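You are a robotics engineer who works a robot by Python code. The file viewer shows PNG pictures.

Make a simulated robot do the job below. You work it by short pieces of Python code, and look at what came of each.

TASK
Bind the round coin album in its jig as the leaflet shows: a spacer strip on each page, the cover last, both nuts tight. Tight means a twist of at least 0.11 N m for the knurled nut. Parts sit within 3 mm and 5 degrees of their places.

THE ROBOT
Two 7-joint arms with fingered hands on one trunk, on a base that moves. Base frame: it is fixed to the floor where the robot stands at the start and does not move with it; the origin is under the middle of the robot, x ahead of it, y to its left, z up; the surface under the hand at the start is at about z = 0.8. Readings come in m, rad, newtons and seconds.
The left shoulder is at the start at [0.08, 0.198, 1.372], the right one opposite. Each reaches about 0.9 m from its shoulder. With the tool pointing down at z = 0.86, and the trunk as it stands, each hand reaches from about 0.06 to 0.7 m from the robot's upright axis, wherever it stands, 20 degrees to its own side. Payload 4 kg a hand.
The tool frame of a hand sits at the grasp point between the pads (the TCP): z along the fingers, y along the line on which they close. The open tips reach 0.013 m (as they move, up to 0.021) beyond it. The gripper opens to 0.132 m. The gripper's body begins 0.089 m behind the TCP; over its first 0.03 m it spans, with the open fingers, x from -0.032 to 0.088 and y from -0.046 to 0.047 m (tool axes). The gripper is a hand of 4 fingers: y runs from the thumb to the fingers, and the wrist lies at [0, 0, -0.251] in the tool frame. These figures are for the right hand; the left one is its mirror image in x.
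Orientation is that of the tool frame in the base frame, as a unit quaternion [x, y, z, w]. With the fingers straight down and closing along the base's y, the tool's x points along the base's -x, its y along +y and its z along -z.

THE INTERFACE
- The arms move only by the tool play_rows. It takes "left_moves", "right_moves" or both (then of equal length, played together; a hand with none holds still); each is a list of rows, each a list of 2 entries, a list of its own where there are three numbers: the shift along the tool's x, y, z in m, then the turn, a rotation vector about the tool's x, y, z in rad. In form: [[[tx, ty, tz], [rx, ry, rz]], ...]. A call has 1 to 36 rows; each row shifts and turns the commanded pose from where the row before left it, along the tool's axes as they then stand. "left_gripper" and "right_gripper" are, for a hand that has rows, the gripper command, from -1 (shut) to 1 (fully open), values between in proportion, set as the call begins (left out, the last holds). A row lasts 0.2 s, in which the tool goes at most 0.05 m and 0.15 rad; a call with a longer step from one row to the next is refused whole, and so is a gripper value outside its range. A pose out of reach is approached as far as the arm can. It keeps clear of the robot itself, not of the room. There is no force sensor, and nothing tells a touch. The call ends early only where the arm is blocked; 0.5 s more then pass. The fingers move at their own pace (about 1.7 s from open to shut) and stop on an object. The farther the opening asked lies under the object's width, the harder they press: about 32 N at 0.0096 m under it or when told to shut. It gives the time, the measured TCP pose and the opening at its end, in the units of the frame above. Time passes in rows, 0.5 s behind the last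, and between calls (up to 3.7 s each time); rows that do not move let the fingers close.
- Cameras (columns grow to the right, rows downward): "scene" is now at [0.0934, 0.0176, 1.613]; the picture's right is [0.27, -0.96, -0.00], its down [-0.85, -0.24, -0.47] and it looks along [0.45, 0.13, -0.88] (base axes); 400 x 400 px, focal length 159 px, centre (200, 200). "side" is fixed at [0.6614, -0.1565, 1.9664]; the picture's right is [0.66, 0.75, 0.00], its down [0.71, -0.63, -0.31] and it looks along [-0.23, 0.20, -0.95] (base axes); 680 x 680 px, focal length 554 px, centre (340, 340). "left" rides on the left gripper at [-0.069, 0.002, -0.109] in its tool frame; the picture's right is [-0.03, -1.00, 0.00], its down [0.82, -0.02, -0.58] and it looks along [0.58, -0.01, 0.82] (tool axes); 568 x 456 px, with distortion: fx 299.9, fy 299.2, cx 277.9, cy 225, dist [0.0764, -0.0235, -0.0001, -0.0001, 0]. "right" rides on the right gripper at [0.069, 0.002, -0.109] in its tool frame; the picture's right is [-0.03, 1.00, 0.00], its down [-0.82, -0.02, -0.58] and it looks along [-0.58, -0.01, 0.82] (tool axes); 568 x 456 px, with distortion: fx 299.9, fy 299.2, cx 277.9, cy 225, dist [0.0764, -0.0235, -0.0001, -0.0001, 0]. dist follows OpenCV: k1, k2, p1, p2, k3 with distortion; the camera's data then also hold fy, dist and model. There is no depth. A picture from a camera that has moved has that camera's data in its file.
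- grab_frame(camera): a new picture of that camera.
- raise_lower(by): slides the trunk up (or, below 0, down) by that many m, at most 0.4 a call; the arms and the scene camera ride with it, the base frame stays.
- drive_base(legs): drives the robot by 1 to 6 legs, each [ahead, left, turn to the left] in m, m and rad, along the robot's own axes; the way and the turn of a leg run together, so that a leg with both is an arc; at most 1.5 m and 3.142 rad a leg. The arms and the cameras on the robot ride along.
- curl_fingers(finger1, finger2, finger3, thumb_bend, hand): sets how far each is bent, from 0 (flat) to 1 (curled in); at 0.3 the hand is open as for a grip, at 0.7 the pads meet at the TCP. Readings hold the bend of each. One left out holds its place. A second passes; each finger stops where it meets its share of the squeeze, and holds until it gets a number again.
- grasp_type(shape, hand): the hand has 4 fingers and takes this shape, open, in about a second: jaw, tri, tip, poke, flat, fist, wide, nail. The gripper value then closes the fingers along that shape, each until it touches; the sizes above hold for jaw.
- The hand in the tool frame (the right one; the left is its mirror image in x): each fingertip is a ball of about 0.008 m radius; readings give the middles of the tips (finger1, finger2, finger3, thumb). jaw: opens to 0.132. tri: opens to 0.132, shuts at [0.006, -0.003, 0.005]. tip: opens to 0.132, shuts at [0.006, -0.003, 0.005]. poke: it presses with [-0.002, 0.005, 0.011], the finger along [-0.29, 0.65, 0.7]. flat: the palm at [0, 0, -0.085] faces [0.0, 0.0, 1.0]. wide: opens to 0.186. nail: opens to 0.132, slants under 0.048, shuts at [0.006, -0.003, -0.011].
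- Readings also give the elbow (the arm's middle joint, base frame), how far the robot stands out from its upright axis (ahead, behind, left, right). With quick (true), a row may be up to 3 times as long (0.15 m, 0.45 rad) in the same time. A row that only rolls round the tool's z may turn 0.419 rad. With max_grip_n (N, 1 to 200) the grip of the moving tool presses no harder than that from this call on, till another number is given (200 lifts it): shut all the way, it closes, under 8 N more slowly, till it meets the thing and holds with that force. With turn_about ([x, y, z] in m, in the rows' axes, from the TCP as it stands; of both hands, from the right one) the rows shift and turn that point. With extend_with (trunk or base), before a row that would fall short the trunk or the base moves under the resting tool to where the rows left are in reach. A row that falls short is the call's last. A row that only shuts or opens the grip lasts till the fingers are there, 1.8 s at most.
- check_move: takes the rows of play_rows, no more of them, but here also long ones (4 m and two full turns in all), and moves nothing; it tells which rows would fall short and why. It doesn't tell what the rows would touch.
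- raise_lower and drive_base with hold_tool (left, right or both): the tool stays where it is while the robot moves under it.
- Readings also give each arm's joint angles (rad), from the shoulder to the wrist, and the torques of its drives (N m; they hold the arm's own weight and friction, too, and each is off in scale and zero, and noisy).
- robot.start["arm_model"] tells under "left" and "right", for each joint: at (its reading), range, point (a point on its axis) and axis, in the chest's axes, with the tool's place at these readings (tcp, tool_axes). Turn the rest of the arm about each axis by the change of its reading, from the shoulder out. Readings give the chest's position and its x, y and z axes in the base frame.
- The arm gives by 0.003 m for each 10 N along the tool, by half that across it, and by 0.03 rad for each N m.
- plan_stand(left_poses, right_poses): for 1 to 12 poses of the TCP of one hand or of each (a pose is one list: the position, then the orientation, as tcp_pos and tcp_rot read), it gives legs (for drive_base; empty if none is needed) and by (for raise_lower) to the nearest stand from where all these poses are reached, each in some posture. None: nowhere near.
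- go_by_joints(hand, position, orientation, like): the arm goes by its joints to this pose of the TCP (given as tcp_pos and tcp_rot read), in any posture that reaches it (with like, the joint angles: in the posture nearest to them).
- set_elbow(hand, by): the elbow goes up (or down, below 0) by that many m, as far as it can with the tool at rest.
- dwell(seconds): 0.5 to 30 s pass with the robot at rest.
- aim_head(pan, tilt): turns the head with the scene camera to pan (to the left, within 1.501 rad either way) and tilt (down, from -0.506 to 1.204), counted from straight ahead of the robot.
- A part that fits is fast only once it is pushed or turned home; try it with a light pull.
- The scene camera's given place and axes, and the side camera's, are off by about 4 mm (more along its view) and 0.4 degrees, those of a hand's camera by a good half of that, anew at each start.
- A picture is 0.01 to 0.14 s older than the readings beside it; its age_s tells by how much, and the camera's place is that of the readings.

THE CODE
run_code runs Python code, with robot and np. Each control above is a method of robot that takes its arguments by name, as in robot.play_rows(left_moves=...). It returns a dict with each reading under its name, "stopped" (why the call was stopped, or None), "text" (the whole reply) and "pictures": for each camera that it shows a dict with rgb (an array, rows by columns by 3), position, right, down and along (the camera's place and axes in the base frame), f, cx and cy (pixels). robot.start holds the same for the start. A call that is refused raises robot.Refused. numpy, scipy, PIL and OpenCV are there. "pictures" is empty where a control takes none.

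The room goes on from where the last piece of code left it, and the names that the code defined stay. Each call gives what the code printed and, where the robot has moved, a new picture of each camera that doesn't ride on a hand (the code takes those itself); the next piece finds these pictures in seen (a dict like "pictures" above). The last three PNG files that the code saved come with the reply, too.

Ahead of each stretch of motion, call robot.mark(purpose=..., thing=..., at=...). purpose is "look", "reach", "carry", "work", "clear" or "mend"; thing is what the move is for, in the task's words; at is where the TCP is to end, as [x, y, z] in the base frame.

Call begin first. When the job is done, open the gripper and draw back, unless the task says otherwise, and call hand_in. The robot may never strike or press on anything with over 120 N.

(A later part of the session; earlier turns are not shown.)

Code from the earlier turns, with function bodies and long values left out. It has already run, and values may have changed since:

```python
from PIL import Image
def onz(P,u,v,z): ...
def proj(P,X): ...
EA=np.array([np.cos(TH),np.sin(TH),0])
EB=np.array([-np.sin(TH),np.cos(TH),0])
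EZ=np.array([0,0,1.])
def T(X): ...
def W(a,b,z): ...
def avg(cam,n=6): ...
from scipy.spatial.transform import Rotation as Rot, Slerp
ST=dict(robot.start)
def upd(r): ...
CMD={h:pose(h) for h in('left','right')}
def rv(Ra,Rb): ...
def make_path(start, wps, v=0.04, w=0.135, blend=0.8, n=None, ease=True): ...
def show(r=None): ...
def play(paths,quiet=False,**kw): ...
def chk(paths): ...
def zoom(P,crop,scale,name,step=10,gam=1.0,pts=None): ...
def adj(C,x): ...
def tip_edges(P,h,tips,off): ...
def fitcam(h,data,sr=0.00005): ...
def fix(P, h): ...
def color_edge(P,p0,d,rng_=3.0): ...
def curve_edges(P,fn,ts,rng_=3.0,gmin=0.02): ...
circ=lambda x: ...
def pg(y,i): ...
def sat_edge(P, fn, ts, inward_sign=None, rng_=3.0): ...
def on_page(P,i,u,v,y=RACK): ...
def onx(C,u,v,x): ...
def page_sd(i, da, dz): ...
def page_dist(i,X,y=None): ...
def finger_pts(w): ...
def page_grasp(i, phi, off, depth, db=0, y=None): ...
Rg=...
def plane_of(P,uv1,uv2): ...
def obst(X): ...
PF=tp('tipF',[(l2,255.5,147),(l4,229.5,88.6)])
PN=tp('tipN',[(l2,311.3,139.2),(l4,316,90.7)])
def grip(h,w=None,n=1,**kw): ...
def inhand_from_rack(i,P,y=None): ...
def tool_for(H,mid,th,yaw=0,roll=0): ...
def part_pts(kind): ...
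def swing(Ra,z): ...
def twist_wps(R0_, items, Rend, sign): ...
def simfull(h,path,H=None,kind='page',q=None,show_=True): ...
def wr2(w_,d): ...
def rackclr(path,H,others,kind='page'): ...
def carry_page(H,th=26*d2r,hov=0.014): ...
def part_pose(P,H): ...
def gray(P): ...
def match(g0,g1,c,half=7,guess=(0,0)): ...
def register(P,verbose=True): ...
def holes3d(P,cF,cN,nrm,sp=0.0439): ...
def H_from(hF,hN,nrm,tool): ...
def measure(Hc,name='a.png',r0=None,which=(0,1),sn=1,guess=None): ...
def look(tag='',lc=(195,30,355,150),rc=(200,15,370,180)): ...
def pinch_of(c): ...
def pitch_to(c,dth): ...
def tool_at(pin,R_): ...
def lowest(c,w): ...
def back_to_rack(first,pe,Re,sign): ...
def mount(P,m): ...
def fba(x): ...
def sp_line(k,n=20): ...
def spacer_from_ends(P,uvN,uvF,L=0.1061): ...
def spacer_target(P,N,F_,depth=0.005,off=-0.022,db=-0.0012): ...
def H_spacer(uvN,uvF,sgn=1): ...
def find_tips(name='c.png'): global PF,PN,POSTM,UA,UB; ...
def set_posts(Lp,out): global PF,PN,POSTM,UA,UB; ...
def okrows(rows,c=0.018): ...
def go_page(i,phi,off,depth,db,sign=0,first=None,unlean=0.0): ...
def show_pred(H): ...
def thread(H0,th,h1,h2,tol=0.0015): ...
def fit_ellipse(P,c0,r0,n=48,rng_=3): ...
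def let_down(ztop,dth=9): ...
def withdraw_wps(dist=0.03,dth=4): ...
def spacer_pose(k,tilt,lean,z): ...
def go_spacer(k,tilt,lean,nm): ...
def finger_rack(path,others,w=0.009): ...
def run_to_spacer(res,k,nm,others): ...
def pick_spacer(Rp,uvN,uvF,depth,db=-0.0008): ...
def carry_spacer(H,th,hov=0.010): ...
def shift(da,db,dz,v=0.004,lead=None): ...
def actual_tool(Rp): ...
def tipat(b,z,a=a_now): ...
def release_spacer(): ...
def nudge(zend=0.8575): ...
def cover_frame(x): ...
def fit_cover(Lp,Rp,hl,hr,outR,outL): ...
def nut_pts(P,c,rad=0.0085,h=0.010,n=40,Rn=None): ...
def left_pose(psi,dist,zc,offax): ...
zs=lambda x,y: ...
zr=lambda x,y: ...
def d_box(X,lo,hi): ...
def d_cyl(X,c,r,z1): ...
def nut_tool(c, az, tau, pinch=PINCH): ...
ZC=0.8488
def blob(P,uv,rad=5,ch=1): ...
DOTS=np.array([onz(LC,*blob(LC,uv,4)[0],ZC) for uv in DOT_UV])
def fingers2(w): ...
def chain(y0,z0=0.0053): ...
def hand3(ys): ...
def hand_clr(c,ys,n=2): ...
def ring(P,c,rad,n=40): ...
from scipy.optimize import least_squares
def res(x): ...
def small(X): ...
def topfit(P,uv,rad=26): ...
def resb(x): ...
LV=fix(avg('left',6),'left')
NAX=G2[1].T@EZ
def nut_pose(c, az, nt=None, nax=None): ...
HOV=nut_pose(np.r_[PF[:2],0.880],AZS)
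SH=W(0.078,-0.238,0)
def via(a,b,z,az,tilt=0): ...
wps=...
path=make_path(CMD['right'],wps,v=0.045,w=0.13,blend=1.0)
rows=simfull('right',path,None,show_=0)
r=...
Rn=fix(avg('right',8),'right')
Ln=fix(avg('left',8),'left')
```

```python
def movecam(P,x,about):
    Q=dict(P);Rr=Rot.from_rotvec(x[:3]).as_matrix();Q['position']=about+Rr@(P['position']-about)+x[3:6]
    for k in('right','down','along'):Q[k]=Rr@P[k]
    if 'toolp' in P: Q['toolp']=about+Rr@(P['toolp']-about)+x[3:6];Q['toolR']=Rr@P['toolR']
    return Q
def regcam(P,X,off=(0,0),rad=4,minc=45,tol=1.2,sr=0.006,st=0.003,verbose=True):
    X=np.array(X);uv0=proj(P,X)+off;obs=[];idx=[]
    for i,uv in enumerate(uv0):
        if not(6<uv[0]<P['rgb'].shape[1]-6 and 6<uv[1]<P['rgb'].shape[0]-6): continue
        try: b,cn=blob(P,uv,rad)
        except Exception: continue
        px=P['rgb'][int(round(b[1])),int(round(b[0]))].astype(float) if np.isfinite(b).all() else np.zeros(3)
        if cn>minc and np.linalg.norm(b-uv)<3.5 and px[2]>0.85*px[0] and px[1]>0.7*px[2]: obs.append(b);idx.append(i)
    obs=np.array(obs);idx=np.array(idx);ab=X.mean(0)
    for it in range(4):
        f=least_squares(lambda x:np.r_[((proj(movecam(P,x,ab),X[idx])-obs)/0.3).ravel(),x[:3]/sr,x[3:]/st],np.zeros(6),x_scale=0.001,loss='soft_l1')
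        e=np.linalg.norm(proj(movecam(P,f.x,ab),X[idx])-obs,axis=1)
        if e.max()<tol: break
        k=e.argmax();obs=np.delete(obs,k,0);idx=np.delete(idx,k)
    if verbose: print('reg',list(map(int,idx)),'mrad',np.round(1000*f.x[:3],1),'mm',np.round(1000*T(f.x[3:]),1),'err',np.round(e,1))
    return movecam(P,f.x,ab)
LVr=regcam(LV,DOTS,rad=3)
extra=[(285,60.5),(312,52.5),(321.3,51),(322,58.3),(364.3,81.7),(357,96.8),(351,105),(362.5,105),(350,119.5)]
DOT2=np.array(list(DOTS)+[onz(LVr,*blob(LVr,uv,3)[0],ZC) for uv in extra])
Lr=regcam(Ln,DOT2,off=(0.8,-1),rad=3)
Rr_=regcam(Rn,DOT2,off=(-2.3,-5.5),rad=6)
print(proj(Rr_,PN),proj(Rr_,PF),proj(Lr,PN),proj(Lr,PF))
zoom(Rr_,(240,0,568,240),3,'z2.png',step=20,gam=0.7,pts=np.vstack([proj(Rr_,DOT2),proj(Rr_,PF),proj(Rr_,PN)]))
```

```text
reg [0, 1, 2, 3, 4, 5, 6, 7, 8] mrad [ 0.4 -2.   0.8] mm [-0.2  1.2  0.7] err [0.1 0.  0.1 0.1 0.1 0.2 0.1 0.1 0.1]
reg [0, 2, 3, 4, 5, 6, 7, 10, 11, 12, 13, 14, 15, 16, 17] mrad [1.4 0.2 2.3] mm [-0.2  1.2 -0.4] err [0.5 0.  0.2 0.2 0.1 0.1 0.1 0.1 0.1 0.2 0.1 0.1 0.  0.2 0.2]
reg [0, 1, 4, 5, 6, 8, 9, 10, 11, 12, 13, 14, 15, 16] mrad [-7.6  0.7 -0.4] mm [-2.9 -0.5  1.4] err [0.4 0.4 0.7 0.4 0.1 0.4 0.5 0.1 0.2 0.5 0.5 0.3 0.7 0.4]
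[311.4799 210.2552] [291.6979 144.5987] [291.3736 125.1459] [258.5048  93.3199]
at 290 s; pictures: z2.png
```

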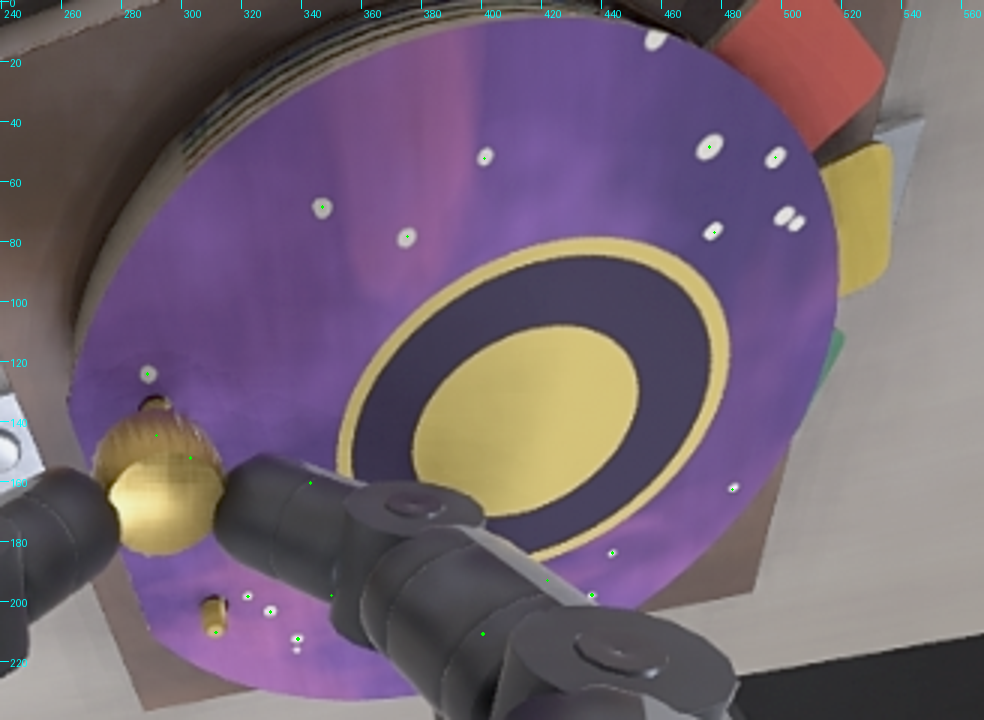

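```python
import cv2
def zp(pts,crop,s): return np.array(pts,float)/s+np.array(crop[:2])-0.5
def circ3(c,n,rad,m=120):
    e1=np.cross(n,EB);e1/=np.linalg.norm(e1);e2=np.cross(n,e1);an=np.linspace(0,2*np.pi,m,endpoint=False)
    return c+rad*(np.outer(np.cos(an),e1)+np.outer(np.sin(an),e2))
def sdist(poly,pts):
    h=cv2.convexHull((poly*64).astype(np.float32));return np.array([-cv2.pointPolygonTest(h,(float(u*64),float(v*64)),True)/64 for u,v in pts])
def nutaxis(ta,tb): n=EZ+ta*EA+tb*EB;return n/np.linalg.norm(n)
def nutres(x,views,shape=None):
    c=x[:3];n=nutaxis(x[3],x[4]);rt,R,h=x[5:8] if shape is None else shape;out=[]
    top=circ3(c,n,rt);body=np.vstack([top,circ3(c-n*(R-rt),n,R),circ3(c-n*h,n,R)])
    for P,tp,sp in views:
        if len(tp): out+=list(sdist(proj(P,top),tp))
        if len(sp): out+=list(sdist(proj(P,body),sp))
    return np.array(out)
def nutdraw(P,x,shape=None):
    c=x[:3];n=nutaxis(x[3],x[4]);rt,R,h=x[5:8] if shape is None else shape
    return np.vstack([proj(P,circ3(c,n,rt,40)),proj(P,circ3(c-n*h,n,R,40))])
cr,cl=(240,110),(220,40)
views=[(Rr_,zp([(290,440),(320,380),(380,348),(450,330),(520,335),(575,375),(597,425),(560,550),(510,582),(440,600),(370,597),(325,572)],cr,8),zp([(245,385),(255,335),(295,270),(350,228),(420,210),(480,222),(540,270),(580,335)],cr,8)),
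 (Lr,zp([(270,205),(305,180),(345,172),(400,182),(445,212),(463,255),(445,285),(400,302),(350,303),(312,293)],cl,10),zp([(275,403),(310,428),(365,442),(420,432),(455,395),(470,345)],cl,10))]
x0=np.r_[PF[:2],0.881,0,0,0.008,0.009,0.010]
f=least_squares(nutres,x0,args=(views,),x_scale=[.001]*3+[.03]*2+[.001]*3,diff_step=None,jac='3-point') if False else None
def lsq(fun,x0,steps,it=25):
    x=np.array(x0,float)
    for k in range(it):
        r0=fun(x);J=np.stack([(fun(x+np.eye(len(x))[i]*s)-fun(x-np.eye(len(x))[i]*s))/2 for i,s in enumerate(steps)],1)
        dx=np.linalg.solve(J.T@J+1e-4*np.eye(len(x)),-J.T@r0)*steps;x=x+dx*0.8
    return x,fun(x),np.sqrt(np.diag(np.linalg.inv(J.T@J+1e-9*np.eye(len(x)))))*steps*max(0.3,fun(x).std())
xn,e,sd=lsq(lambda x:nutres(x,views),x0,np.array([1e-4]*3+[5e-3]*2+[1e-4]*3))
print('centre',T(xn[:3]),'tilt deg',np.degrees(xn[3:5]),'shape',xn[5:],'sd',sd,'rms',e.std())
n=nutaxis(*xn[3:5]);bot=xn[:3]-n*xn[7];print('bottom - post',T(bot-PF))
print('in tool',(xn[:3]-Rr_['toolp'])@Rr_['toolR'],n@Rr_['toolR'],NAX)
zoom(Rr_,(240,110,360,230),8,'z2.png',step=10,gam=0.7,pts=nutdraw(Rr_,xn))
zoom(Lr,(220,40,320,140),10,'z.png',step=10,gam=0.8,pts=np.vstack([nutdraw(Lr,xn),proj(Lr,PF),proj(Lr,PN)]))
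```

```text
centre [0.3128 0.2485 0.8812] tilt deg [ 1.1411 -7.9209] shape [0.008  0.0088 0.0107] sd [0.     0.0001 0.0001 0.0089 0.0081 0.     0.0001 0.0002] rms 0.30590067949315225
bottom - post [ 0.0035 -0.      0.0146]
in tool [0.0216 0.0109 0.0028] [-0.1143  0.1183 -0.9864] [-0.165  -0.0172 -0.9861]
at 290 s; pictures: z2.png, z.png
```

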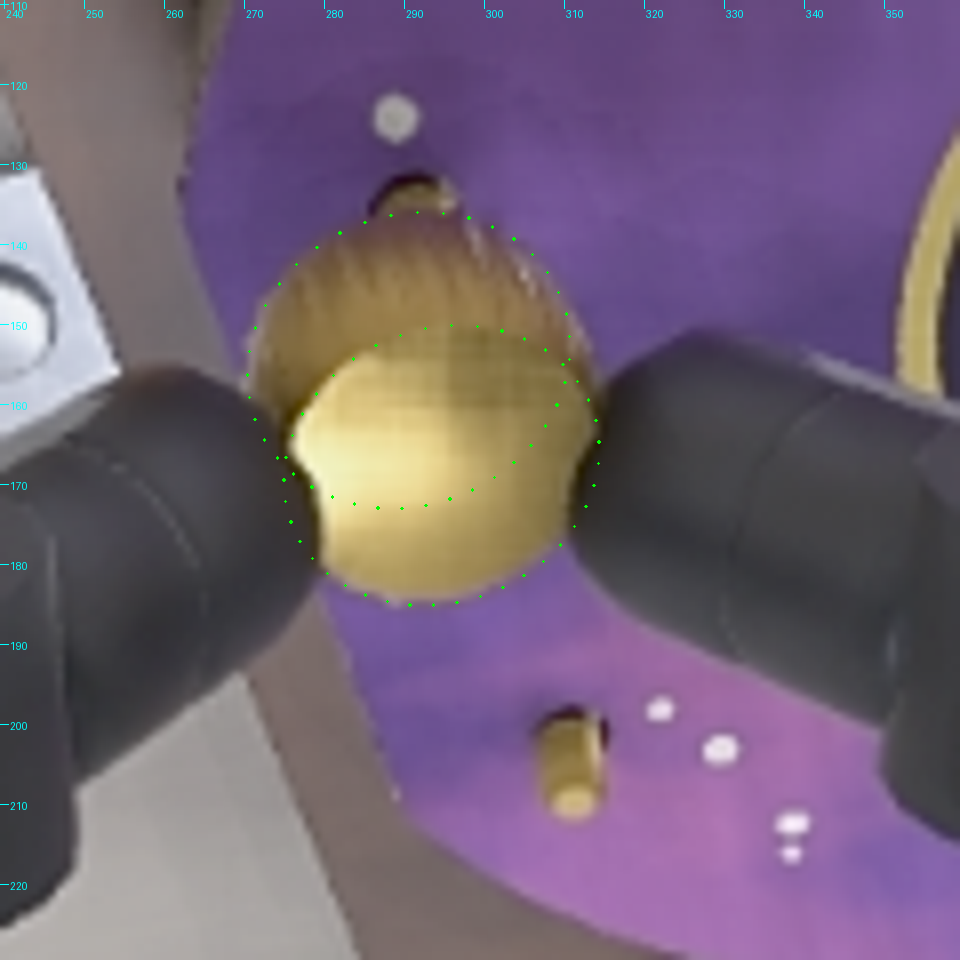

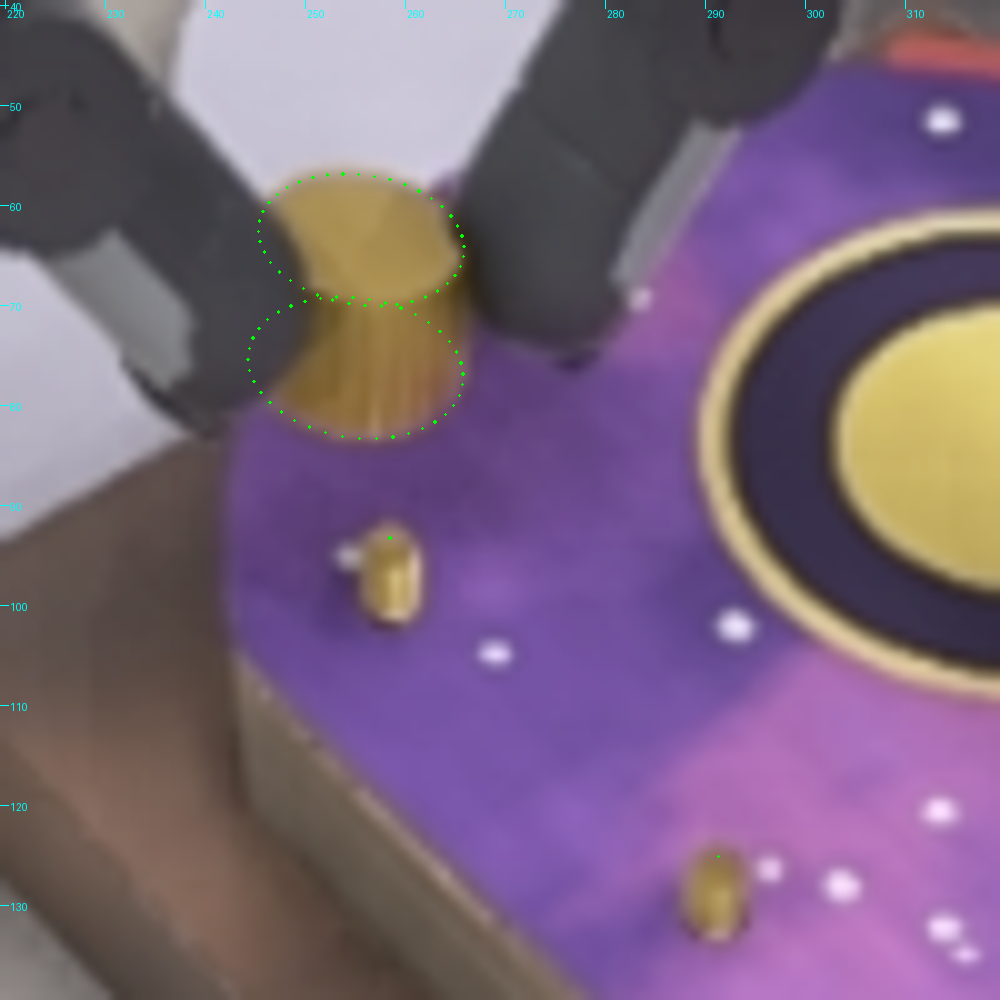

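```python
from scipy.ndimage import map_coordinates,gaussian_filter
SHAPE=(0.008,0.00885,0.0107)
def finger_spheres(P):
    ft=np.array(ST['right_fingertips']);C=[];rr=[]
    for t,s in zip(ft,(1,1,-1,-1)):
        o=chain(max(abs(t[1]),0.006));C.append(np.c_[np.full(len(o),t[0]),s*o[:,0]+(t[1]-s*o[0,0]),o[:,1]+(t[2]-o[0,1])]);rr.append(o[:,2])
    return P['toolp']+np.vstack(C)@P['toolR'].T,np.concatenate(rr)
def hidden(P,X,C,rr,mg=0.0012):
    d=X-P['position'];L=np.linalg.norm(d,axis=1);d=d/L[:,None];v=C-P['position'];t=d@v.T
    dist=np.sqrt(np.maximum((v*v).sum(1)[None]-t*t,0));return ((dist<rr+mg)&(t<L[:,None]+0.008)).any(1)
def nut_edges(P,x,C,rr,rng=2.5,shape=None):
    rt,R,h=shape or SHAPE;c=x[:3];n=nutaxis(x[3],x[4]);img=gaussian_filter(P['rgb'].astype(float),(0.6,0.6,0));res=[]
    for kind,cc,rad in(('t',c,rt),('b',c-n*h,R)):
        X=circ3(cc,n,rad,48);uv=proj(P,X);tg=np.roll(uv,-1,0)-np.roll(uv,1,0);nr=np.c_[tg[:,1],-tg[:,0]];nr/=np.linalg.norm(nr,axis=1)[:,None]
        ok=~hidden(P,X,C,rr);face=((X-cc)*(P['position']-X)).sum(1)/rad/np.linalg.norm(P['position']-X,axis=1)
        if kind=='b': ok&=face>0.12
        else: ok&=np.abs(face)>0.15
        s=np.arange(-rng,rng+.01,0.125);pts=[]
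        for i in np.nonzero(ok)[0]:
            q=uv[i]+s[:,None]*nr[i];val=np.stack([map_coordinates(img[...,k],[q[:,1],q[:,0]],order=3,mode='nearest',prefilter=False) for k in range(3)],1)
            g=np.linalg.norm(np.gradient(val,axis=0),axis=1)/0.125;k=g.argmax()
            if 1<k<len(s)-2 and g[k]>6: pts.append(q[k])
        res.append(np.array(pts).reshape(-1,2))
    return (P,res[0],res[1])
def nut_fit(x0,cams,Ptool,prior=None,draw=True):
    C,rr=finger_spheres(Ptool);x=np.array(x0[:5],float)
    for rng in(3.0,2.0,1.5):
        vs=[nut_edges(P,x,C,rr,rng) for P in cams];xp=x.copy()
        def fun(y):
            e=nutres(y,vs,SHAPE);e=np.sign(e)*np.sqrt(2*0.16*(np.sqrt(1+e*e/0.16)-1));return np.r_[e,(y-np.array(x0[:5]))/np.array([.004,.004,.004,.3,.3])]
        x,e,sd=lsq(fun,x,np.array([1e-4]*3+[5e-3]*2),it=10)
    n=nutaxis(*x[3:5])
    print('top',np.round(T(x[:3]),4),'tilt',np.round(np.degrees(x[3:5]),1),'n',[(len(v[1]),len(v[2])) for v in vs],'rms %.2f'%e.std(),'in tool',np.round((x[:3]-Ptool['toolp'])@Ptool['toolR'],4),np.round(n@Ptool['toolR'],3))
    if draw:
        ims=[]
        for P,v,(w,s) in zip(cams,vs,((50,7),(35,10))):
            u0,v0=proj(P,x[:3]-n*0.006).astype(int);zoom(P,(u0-w,v0-w,u0+w,v0+w),s,'/tmp/t.png',step=10,gam=0.75,pts=np.vstack([nutdraw(P,x,SHAPE),proj(P,PF),proj(P,PN)]));ims.append(np.array(Image.open('/tmp/t.png').convert('RGB')))
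        Image.fromarray(np.hstack(ims)).save('z.png')
    return x
xa=nut_fit(xn,[Rr_,Lr],Rr_,draw=False)
def nut_target(x,Preg,post,gap):
    n=nutaxis(*x[3:5]);bot=x[:3]-n*SHAPE[2];ax=np.cross(n,EZ);Rt=Rot.from_rotvec(ax/np.linalg.norm(ax)*np.arccos(n@EZ)).as_matrix()
    c0=CMD['right'];return (post+EZ*gap+Rt@(Preg['toolp']-bot)+(c0[0]-Preg['toolp']),Rt@c0[1])
xm=(xa+xn[:5])/2
tg=nut_target(xm,Rr_,PF,0.0035);print(T(tg[0]-CMD['right'][0]),rv(CMD['right'][1],tg[1]))
path=make_path(CMD['right'],[(tg[0]+EZ*0.003,tg[1]),tg],v=0.005,w=0.05,blend=0.5);print(len(path));r=chk({'right':path})
```

```text
top [0.3129 0.2485 0.8813] tilt [ 0.5 -8. ] n [(22, 13), (27, 15)] rms 0.21 in tool [0.0217 0.0109 0.0027] [-0.125  0.122 -0.985]
[-0.0038  0.0022 -0.0136] [-0.1276  0.0496  0.0205]
5
every row is in reach
right fingertips at the last pose, as now bent (base frame): [[0.101, 0.372, 0.867], [0.081, 0.324, 0.876], [0.035, 0.441, 0.862], [0.091, 0.398, 0.867]]
at 290 s; pictures: scene, side
```

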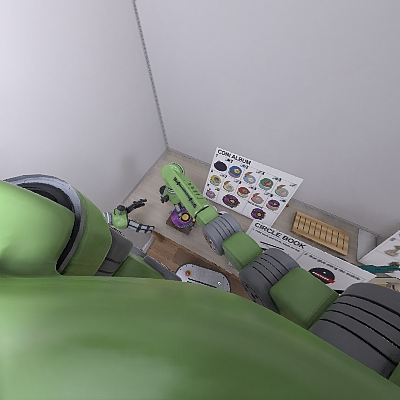

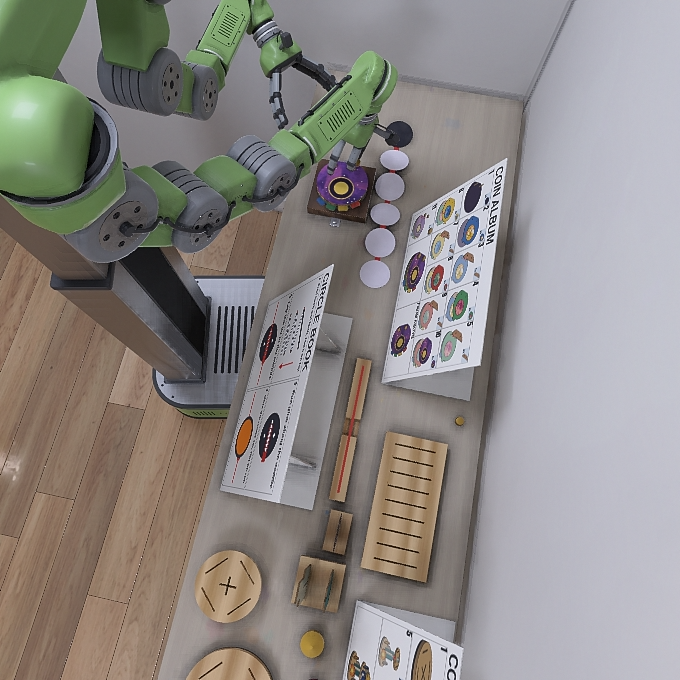

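```python
def predict(x,Pold,Pnew):
    # nut pose carried along with the tool
    Rt=Pnew['toolR']@Pold['toolR'].T;c=Pnew['toolp']+Rt@(x[:3]-Pold['toolp']);n=Rt@nutaxis(*x[3:5]);return np.r_[c,(n@EA)/(n@EZ),(n@EB)/(n@EZ)]
def regbest(P,ref=None,rad=6):
    # coarse search of the picture offset, then registration
    uv=proj(P,DOT2);g=gaussian_filter(P['rgb'][...,1].astype(float),1.0)-gaussian_filter(P['rgb'][...,1].astype(float),4.0);best=(-1e9,None)
    ok=(uv[:,0]>14)&(uv[:,0]<553)&(uv[:,1]>14)&(uv[:,1]<441)
    for du in np.arange(-12,12.1,1):
        for dv in np.arange(-12,12.1,1):
            s=np.clip(map_coordinates(g,[uv[ok,1]+dv,uv[ok,0]+du],order=1),0,40).sum()
            if s>best[0]: best=(s,(du,dv))
    return regcam(P,DOT2,off=best[1],rad=rad)
def nutlook(x,Pold,post,n=6):
    global Rn,Ln,Rg,Lg
    Rn=fix(avg('right',n),'right');Ln=fix(avg('left',n),'left')
    Rg=regbest(Rn,rad=6);Lg=regbest(Ln,rad=3)
    x=nut_fit(predict(x,Pold,Rg),[Rg,Lg],Rg)
    print('bottom - post mm',np.round(1000*T(x[:3]-nutaxis(*x[3:5])*SHAPE[2]-post),2),'| tips',ST['right_fingertips'],'w',ST['right_grip_width'],'tq',ST['right_joint torques'])
    return x
r=play({'right':path})
xa=nutlook(xm,Rr_,PF)
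```

```text
left tab [0.1831 0.3345 0.9355] err mm [-0.3  1.6 -0.1] mrad [-4. -3. -2.] w 0.1323 q [ 1.29 -0.53  0.96  1.09  2.74  2.86  1.43] clr (0.057, 'wallL', 31)
right tab [0.2948 0.2671 0.8751] err mm [3.8 2.  2.6] mrad [-1.  1.  3.] w 0.0131 q [-0.91  0.92  0.02  0.4   0.64 -1.77 -2.79] clr (0.119, 'table', 4)
t 291.3 chest [-0.0409 -0.0565  1.4026]
reg [0, 1, 3, 4, 5, 6, 8, 9, 10, 11, 12, 13, 14, 16] mrad [-8.2  1.9 -2.6] mm [-3.2 -1.1  0. ] err [0.5 0.5 0.9 0.6 0.2 0.2 0.2 0.5 0.1 0.2 0.5 0.8 0.3 0.6]
reg [2, 3, 4, 5, 6, 7, 10, 11, 12, 13, 15, 17] mrad [ 1.7 -0.9  2.3] mm [-0.   1.  -0.7] err [0.1 0.1 0.2 0.1 0.1 0.2 0.  0.3 0.3 0.1 0.1 0.2]
top [0.31   0.2499 0.8704] tilt [-1.  -1.1] n [(27, 15), (27, 12)] rms 0.20 in tool [0.0219 0.0111 0.0026] [-0.127  0.141 -0.982]
bottom - post mm [1.1  0.05 3.73] | tips [[0.0183, 0.0262, 0.0069], [-0.0181, 0.0624, 0.0067], [-0.0179, -0.0644, 0.0073], [0.0188, -0.0032, 0.0045]] w 0.0131 tq [1.17, 18.13, 11.71, 6.56, 0.19, -0.31, 0.05]
at 291 s; pictures: scene, side, t.png, z.png
```

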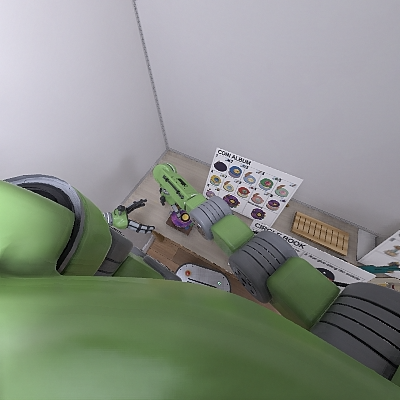

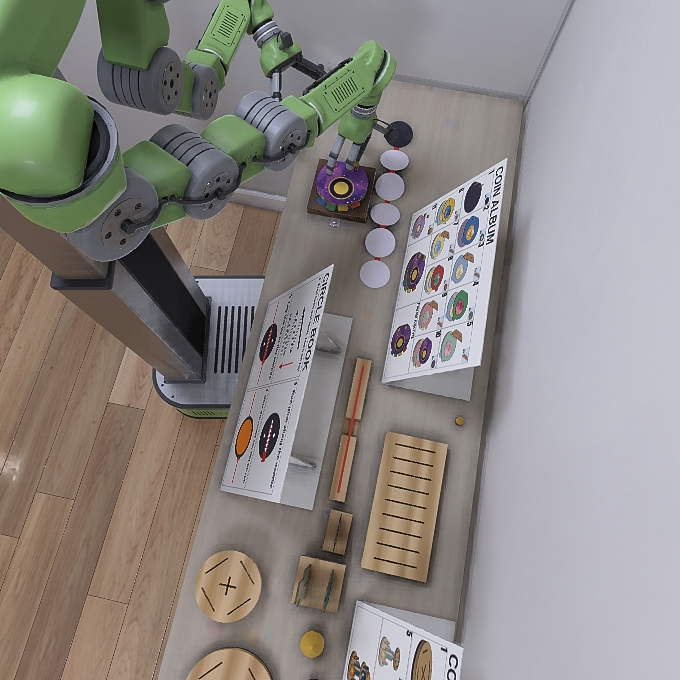

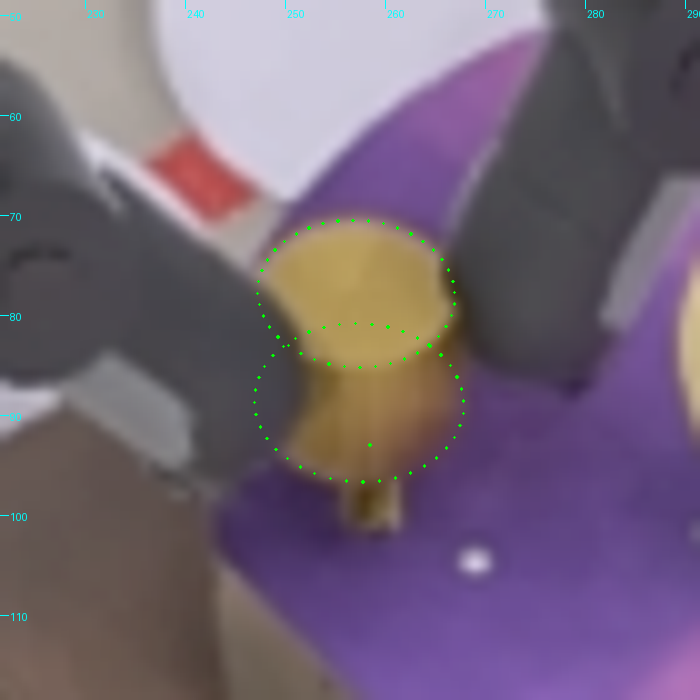

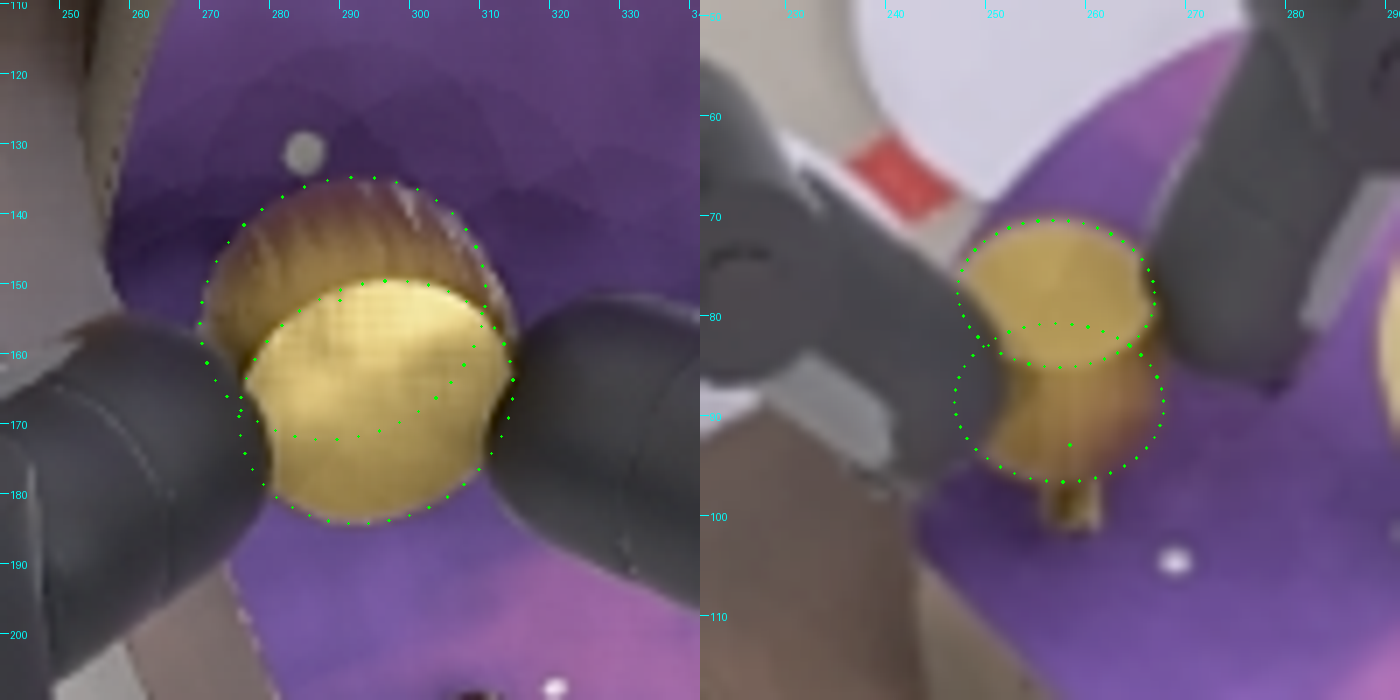

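```python
tg=nut_target(xa,Rg,PF,-0.003);tg=(tg[0]-EA*0.0002,tg[1]);Pold=Rg
print(T(tg[0]-CMD['right'][0]))
path=make_path(CMD['right'],[(tg[0]+EZ*0.0055,tg[1]),tg],v=0.002,w=0.05,blend=0.4);print(len(path))
r=play({'right':path})
xa=nutlook(xa,Pold,PF)
```

```text
[-0.0011  0.0002 -0.0067]
5
left tab [0.1831 0.3347 0.9356] err mm [-0.3  1.7  0. ] mrad [-1. -3. -2.] w 0.1323 q [ 1.29 -0.53  0.96  1.09  2.74  2.86  1.43] clr (0.058, 'wallL', 31)
right tab [0.2934 0.2657 0.8707] err mm [3.4 0.4 5. ] mrad [9. 6. 2.] w 0.013 q [-0.91  1.   -0.04  0.31  0.61 -1.69 -2.83] clr (0.113, 'table', 4)
t 292.7 chest [-0.0409 -0.0564  1.4029]
reg [0, 1, 3, 4, 5, 6, 8, 13, 14] mrad [-4.9  3.9 -1. ] mm [-3.5 -0.1  1.3] err [0.2 0.1 0.3 1.1 0.1 0.  0.3 0.8 0.1]
reg [1, 2, 3, 4, 5, 6, 7, 10, 11, 12, 13, 15, 17] mrad [ 1.7 -0.7  2.7] mm [-0.   0.9 -0.8] err [0.1 0.  0.1 0.2 0.1 0.1 0.3 0.  0.4 0.4 0.1 0.2 0.2]
top [0.3079 0.2487 0.8666] tilt [-4.2 -1. ] n [(26, 16), (29, 13)] rms 0.24 in tool [0.0217 0.0112 0.0026] [-0.189  0.162 -0.969]
bottom - post mm [-0.39 -1.09 -0.11] | tips [[0.0183, 0.0262, 0.0069], [-0.0179, 0.0626, 0.0057], [-0.0179, -0.0644, 0.0073], [0.0186, -0.0027, 0.0037]] w 0.013 tq [1.34, 17.13, 11.15, 5.77, 0.07, -0.36, -0.02]
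at 293 s; pictures: scene, side, t.png, z.png
```

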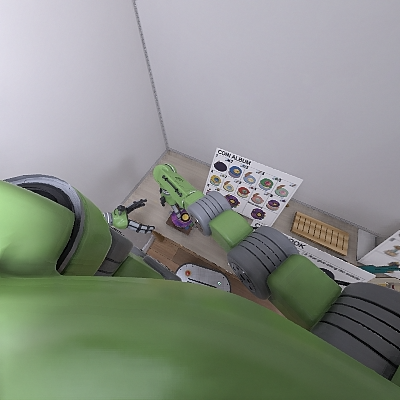

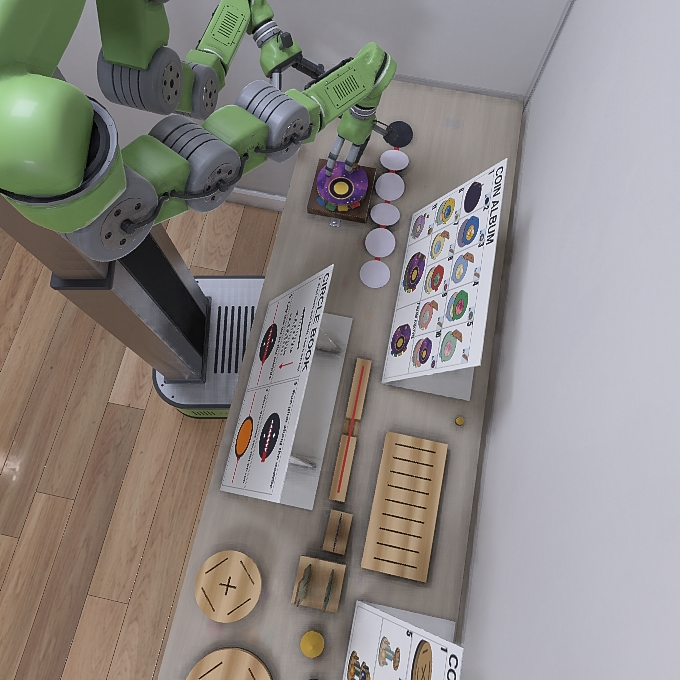

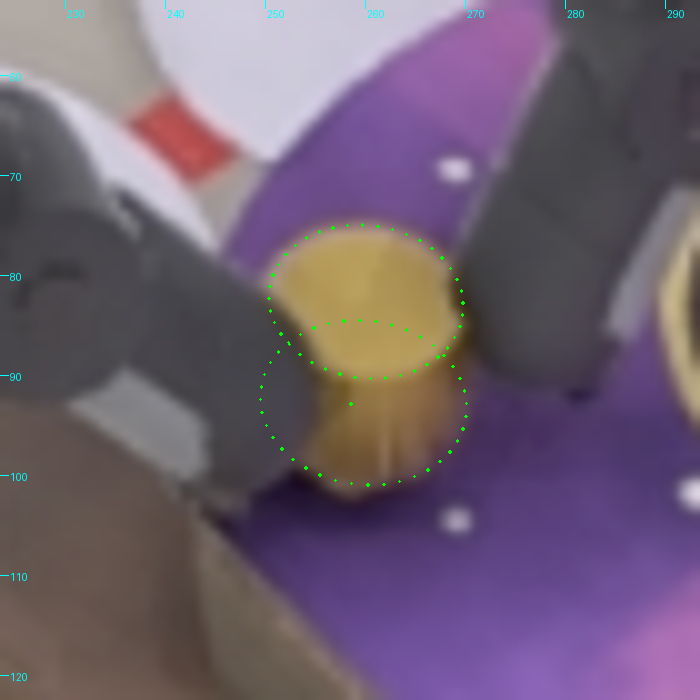

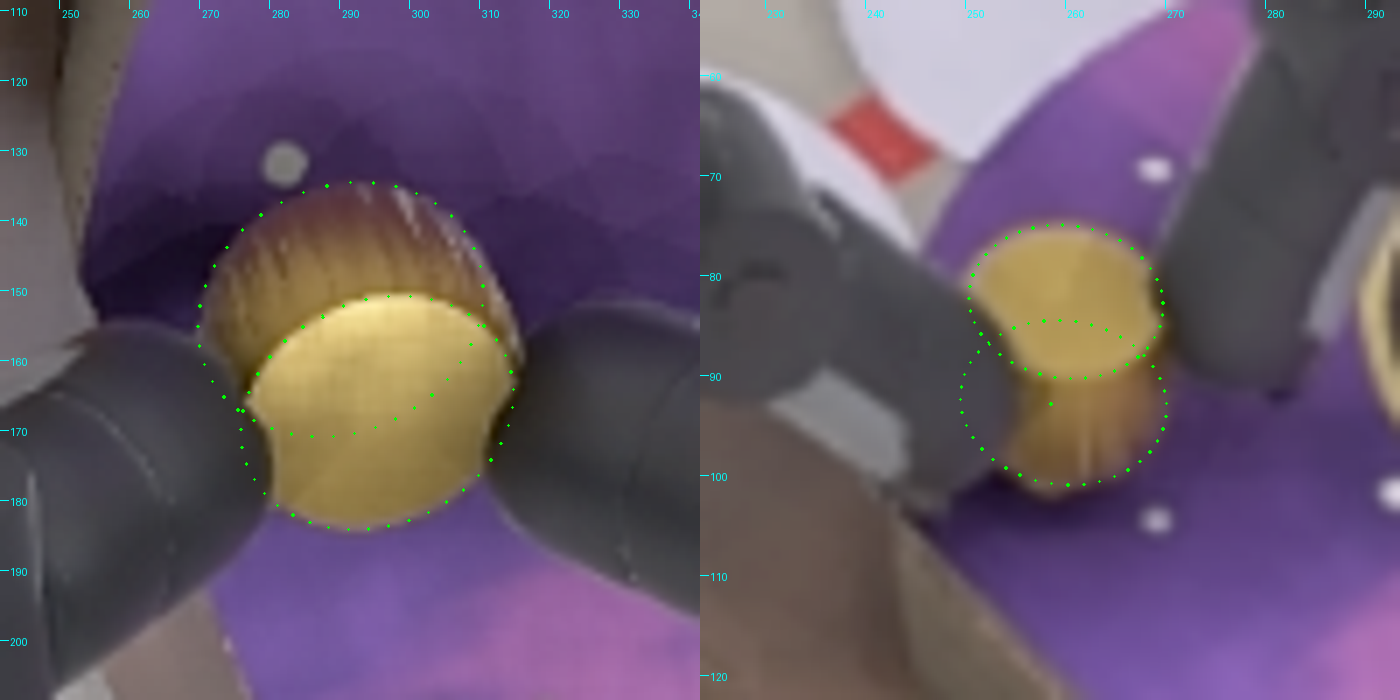

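```python
def about(c0,pt,ang,dz=0):
    Rt=Rot.from_rotvec(-EZ*ang).as_matrix();return (pt+Rt@(c0[0]-pt)+EZ*dz,Rt@c0[1])
Pold=Rg;xb=xa.copy();xb[3]*=0.8
tg=nut_target(xb,Rg,PF,0.0018);tg=(tg[0]+W(-0.0004,-0.0016,0.0024),tg[1])   # minus the contact deflection
axc=PF+(CMD['right'][0]-Rg['toolp'])+W(-0.0004,-0.0016,0.0024)
tg2=about(tg,axc,np.radians(38))
c0=CMD['right'];mid=about((c0[0]+EZ*0.0045,c0[1]),axc,np.radians(8))
path=make_path(c0,[mid,about(tg,axc,np.radians(24),0.0008),tg2],v=0.005,w=0.13,blend=0.5);print(len(path))
rows=simfull('right',path,None,show_=2);r=chk({'right':path})
assert r['text'].startswith('every')
r=play({'right':path})
xa=nutlook(xa,Pold,PF)
```

```text
7
0 [0.291 0.266 0.867] (0.11, 'table', 4) part 9 0 col 0.141 e 0.001 dq 0.18 [-0.91  1.11 -0.21  0.33  0.6  -1.65 -2.82]
2 [0.296 0.269 0.871] (0.113, 'table', 4) part 9 0 col 0.145 e 0.001 dq 0.09 [-0.88  1.11 -0.21  0.33  0.65 -1.64 -2.64]
4 [0.302 0.271 0.871] (0.112, 'table', 4) part 9 0 col 0.152 e 0.000 dq 0.08 [-0.85  1.17 -0.24  0.25  0.68 -1.55 -2.49]
6 [0.305 0.272 0.871] (0.112, 'table', 4) part 9 0 col 0.157 e 0.000 dq 0.03 [-0.84  1.28 -0.3   0.11  0.65 -1.39 -2.44]
rows 7 min clr (0.11, 'table', 4) part 9 col 0.141 e 0.0013 dq 0.18
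every row is in reach
right fingertips at the last pose, as now bent (base frame): [[0.092, 0.373, 0.867], [0.048, 0.348, 0.881], [0.082, 0.468, 0.86], [0.101, 0.4, 0.867]]
left tab [0.1832 0.3346 0.9356] err mm [-0.2  1.7  0. ] mrad [-1. -3. -2.] w 0.1323 q [ 1.29 -0.53  0.96  1.09  2.74  2.87  1.43] clr (0.058, 'wallL', 31)
right tab [0.3098 0.2721 0.8729] err mm [4.7 0.2 2.1] mrad [10. -0. -0.] w 0.0131 q [-0.83  0.86  0.04  0.46  0.76 -1.73 -2.24] clr (0.114, 'table', 4)
t 294.5 chest [-0.0422 -0.0574  1.4004]
reg [0, 1, 2, 3, 8, 14, 15, 16, 17] mrad [-5.8  0.6 -1.4] mm [-2.9  0.7  2.7] err [0.2 0.  0.1 0.4 0.  0.1 0.4 0.1 0.2]
reg [1, 2, 4, 5, 6, 7, 14, 15, 16, 17] mrad [-0.6 -1.6  2.3] mm [ 0.   0.9 -0.7] err [0.1 0.  0.1 0.2 0.1 0.2 0.1 0.1 0.1 0.1]
top [0.3095 0.249  0.8681] tilt [ 2.6 -2.1] n [(25, 16), (25, 14)] rms 0.15 in tool [0.0218 0.0112 0.0031] [-0.122  0.148 -0.981]
bottom - post mm [-0.06 -0.62  1.37] | tips [[0.0183, 0.0262, 0.0069], [-0.0179, 0.0626, 0.0057], [-0.0179, -0.0644, 0.0073], [0.0186, -0.0027, 0.0037]] w 0.0131 tq [1.21, 17.96, 11.74, 6.91, 0.3, -0.08, -0.08]
at 294 s; pictures: scene, side, t.png, z.png
```

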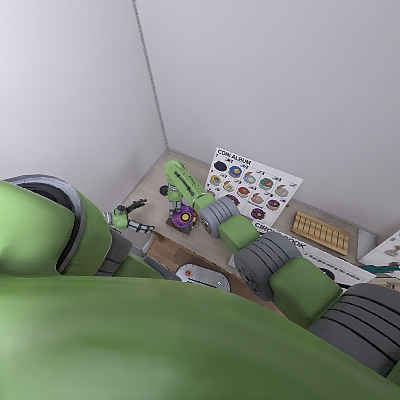

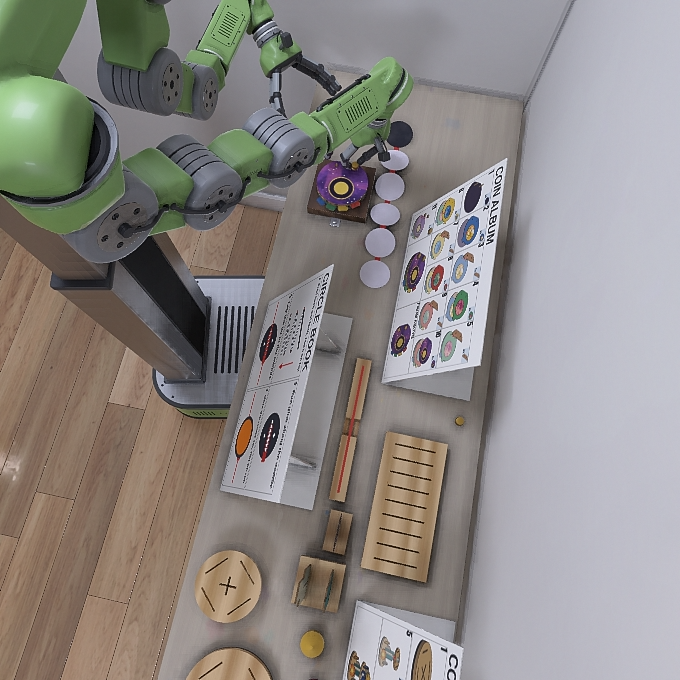

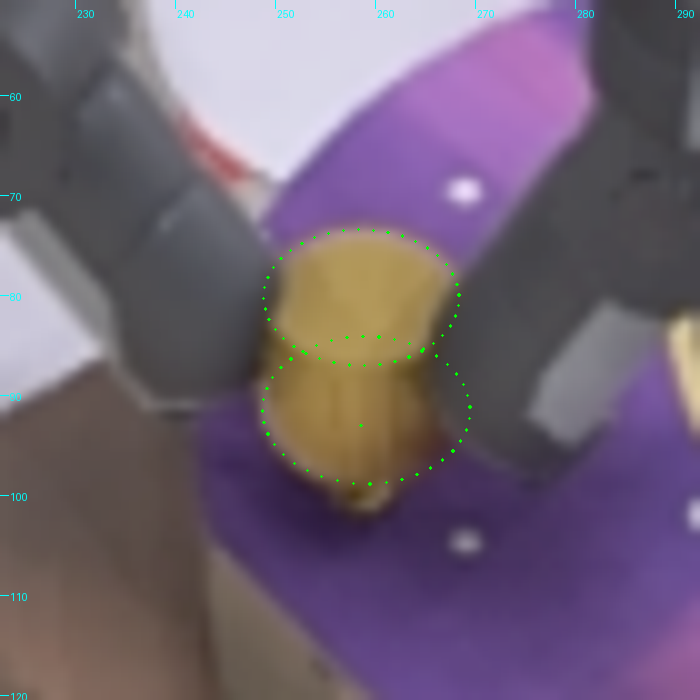

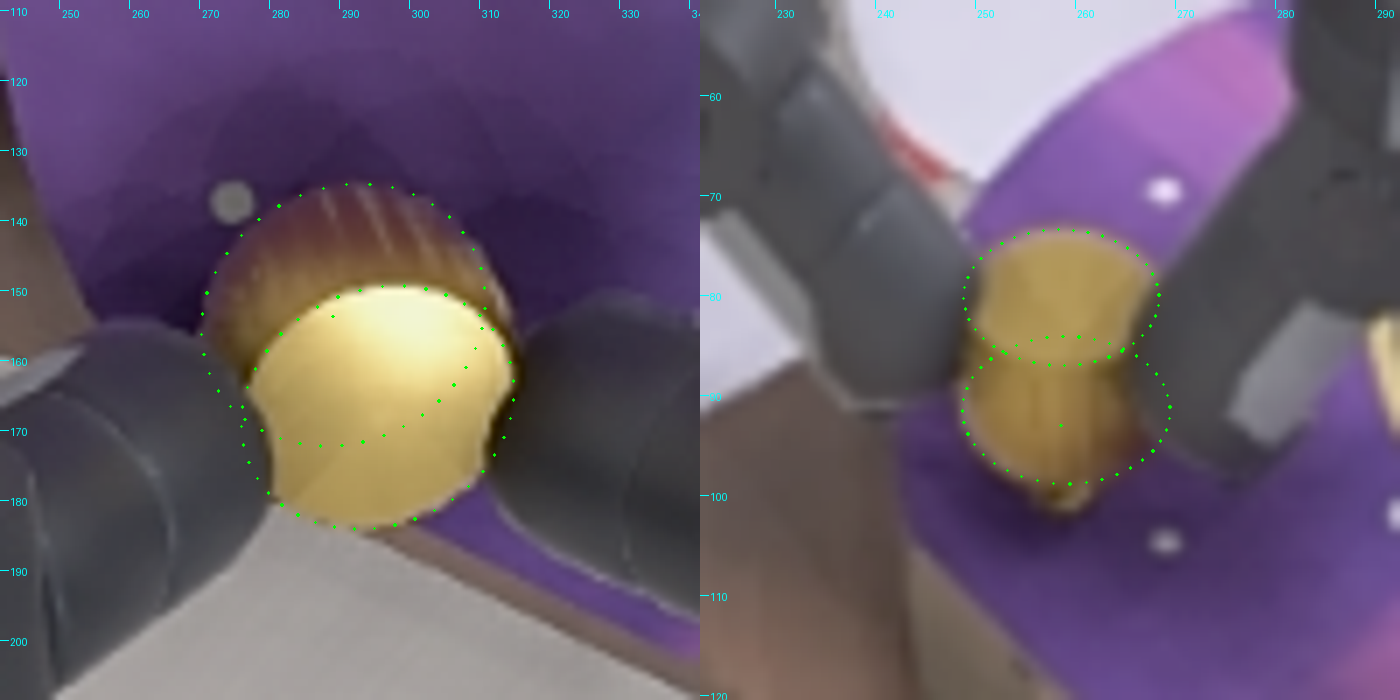

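```python
Pold=Rg;c0=CMD['right'];d=W(0.0001,0.0009,0)
path=make_path(c0,[(c0[0]+d-EZ*0.0005,c0[1]),(c0[0]+d-EZ*0.0032,c0[1])],v=0.0012,blend=0.4);print(len(path))
r=play({'right':path})
xa=nutlook(xa,Pold,PF)
```

```text
5
left tab [0.1832 0.3344 0.9358] err mm [-0.3  1.5  0.2] mrad [-4. -3. -2.] w 0.1323 q [ 1.29 -0.53  0.96  1.09  2.74  2.87  1.43] clr (0.058, 'wallL', 31)
right tab [0.3101 0.274  0.8708] err mm [4.9 1.2 3.2] mrad [ 9. -2. -2.] w 0.0134 q [-0.83  0.91 -0.    0.43  0.74 -1.69 -2.27] clr (0.111, 'table', 4)
t 295.5 chest [-0.0423 -0.0577  1.4004]
reg [0, 1, 2, 3, 8, 14, 15, 16, 17] mrad [-1.8  2.7 -0.1] mm [-1.9  0.8  2.2] err [0.3 0.2 0.2 0.3 0.5 0.2 0.4 0.1 0.2]
reg [1, 2, 6, 7, 11, 12, 13, 14, 15, 16, 17] mrad [-1.7 -0.1 -0. ] mm [-0.2  0.9 -0.9] err [0.  0.  0.1 0.1 0.1 0.1 0.2 0.  0.  0.1 0.1]
top [0.3099 0.2507 0.8655] tilt [3. 0.] n [(27, 18), (25, 16)] rms 0.21 in tool [0.0219 0.0115 0.0034] [-0.152  0.117 -0.981]
bottom - post mm [ 0.24  0.66 -1.21] | tips [[0.0177, 0.0264, 0.007], [-0.0179, 0.0626, 0.0057], [-0.0179, -0.0644, 0.0073], [0.0186, -0.0027, 0.0037]] w 0.0134 tq [1.39, 18.33, 11.89, 6.8, 0.14, 0.15, -0.02]
at 296 s; pictures: scene, side, t.png, z.png
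```

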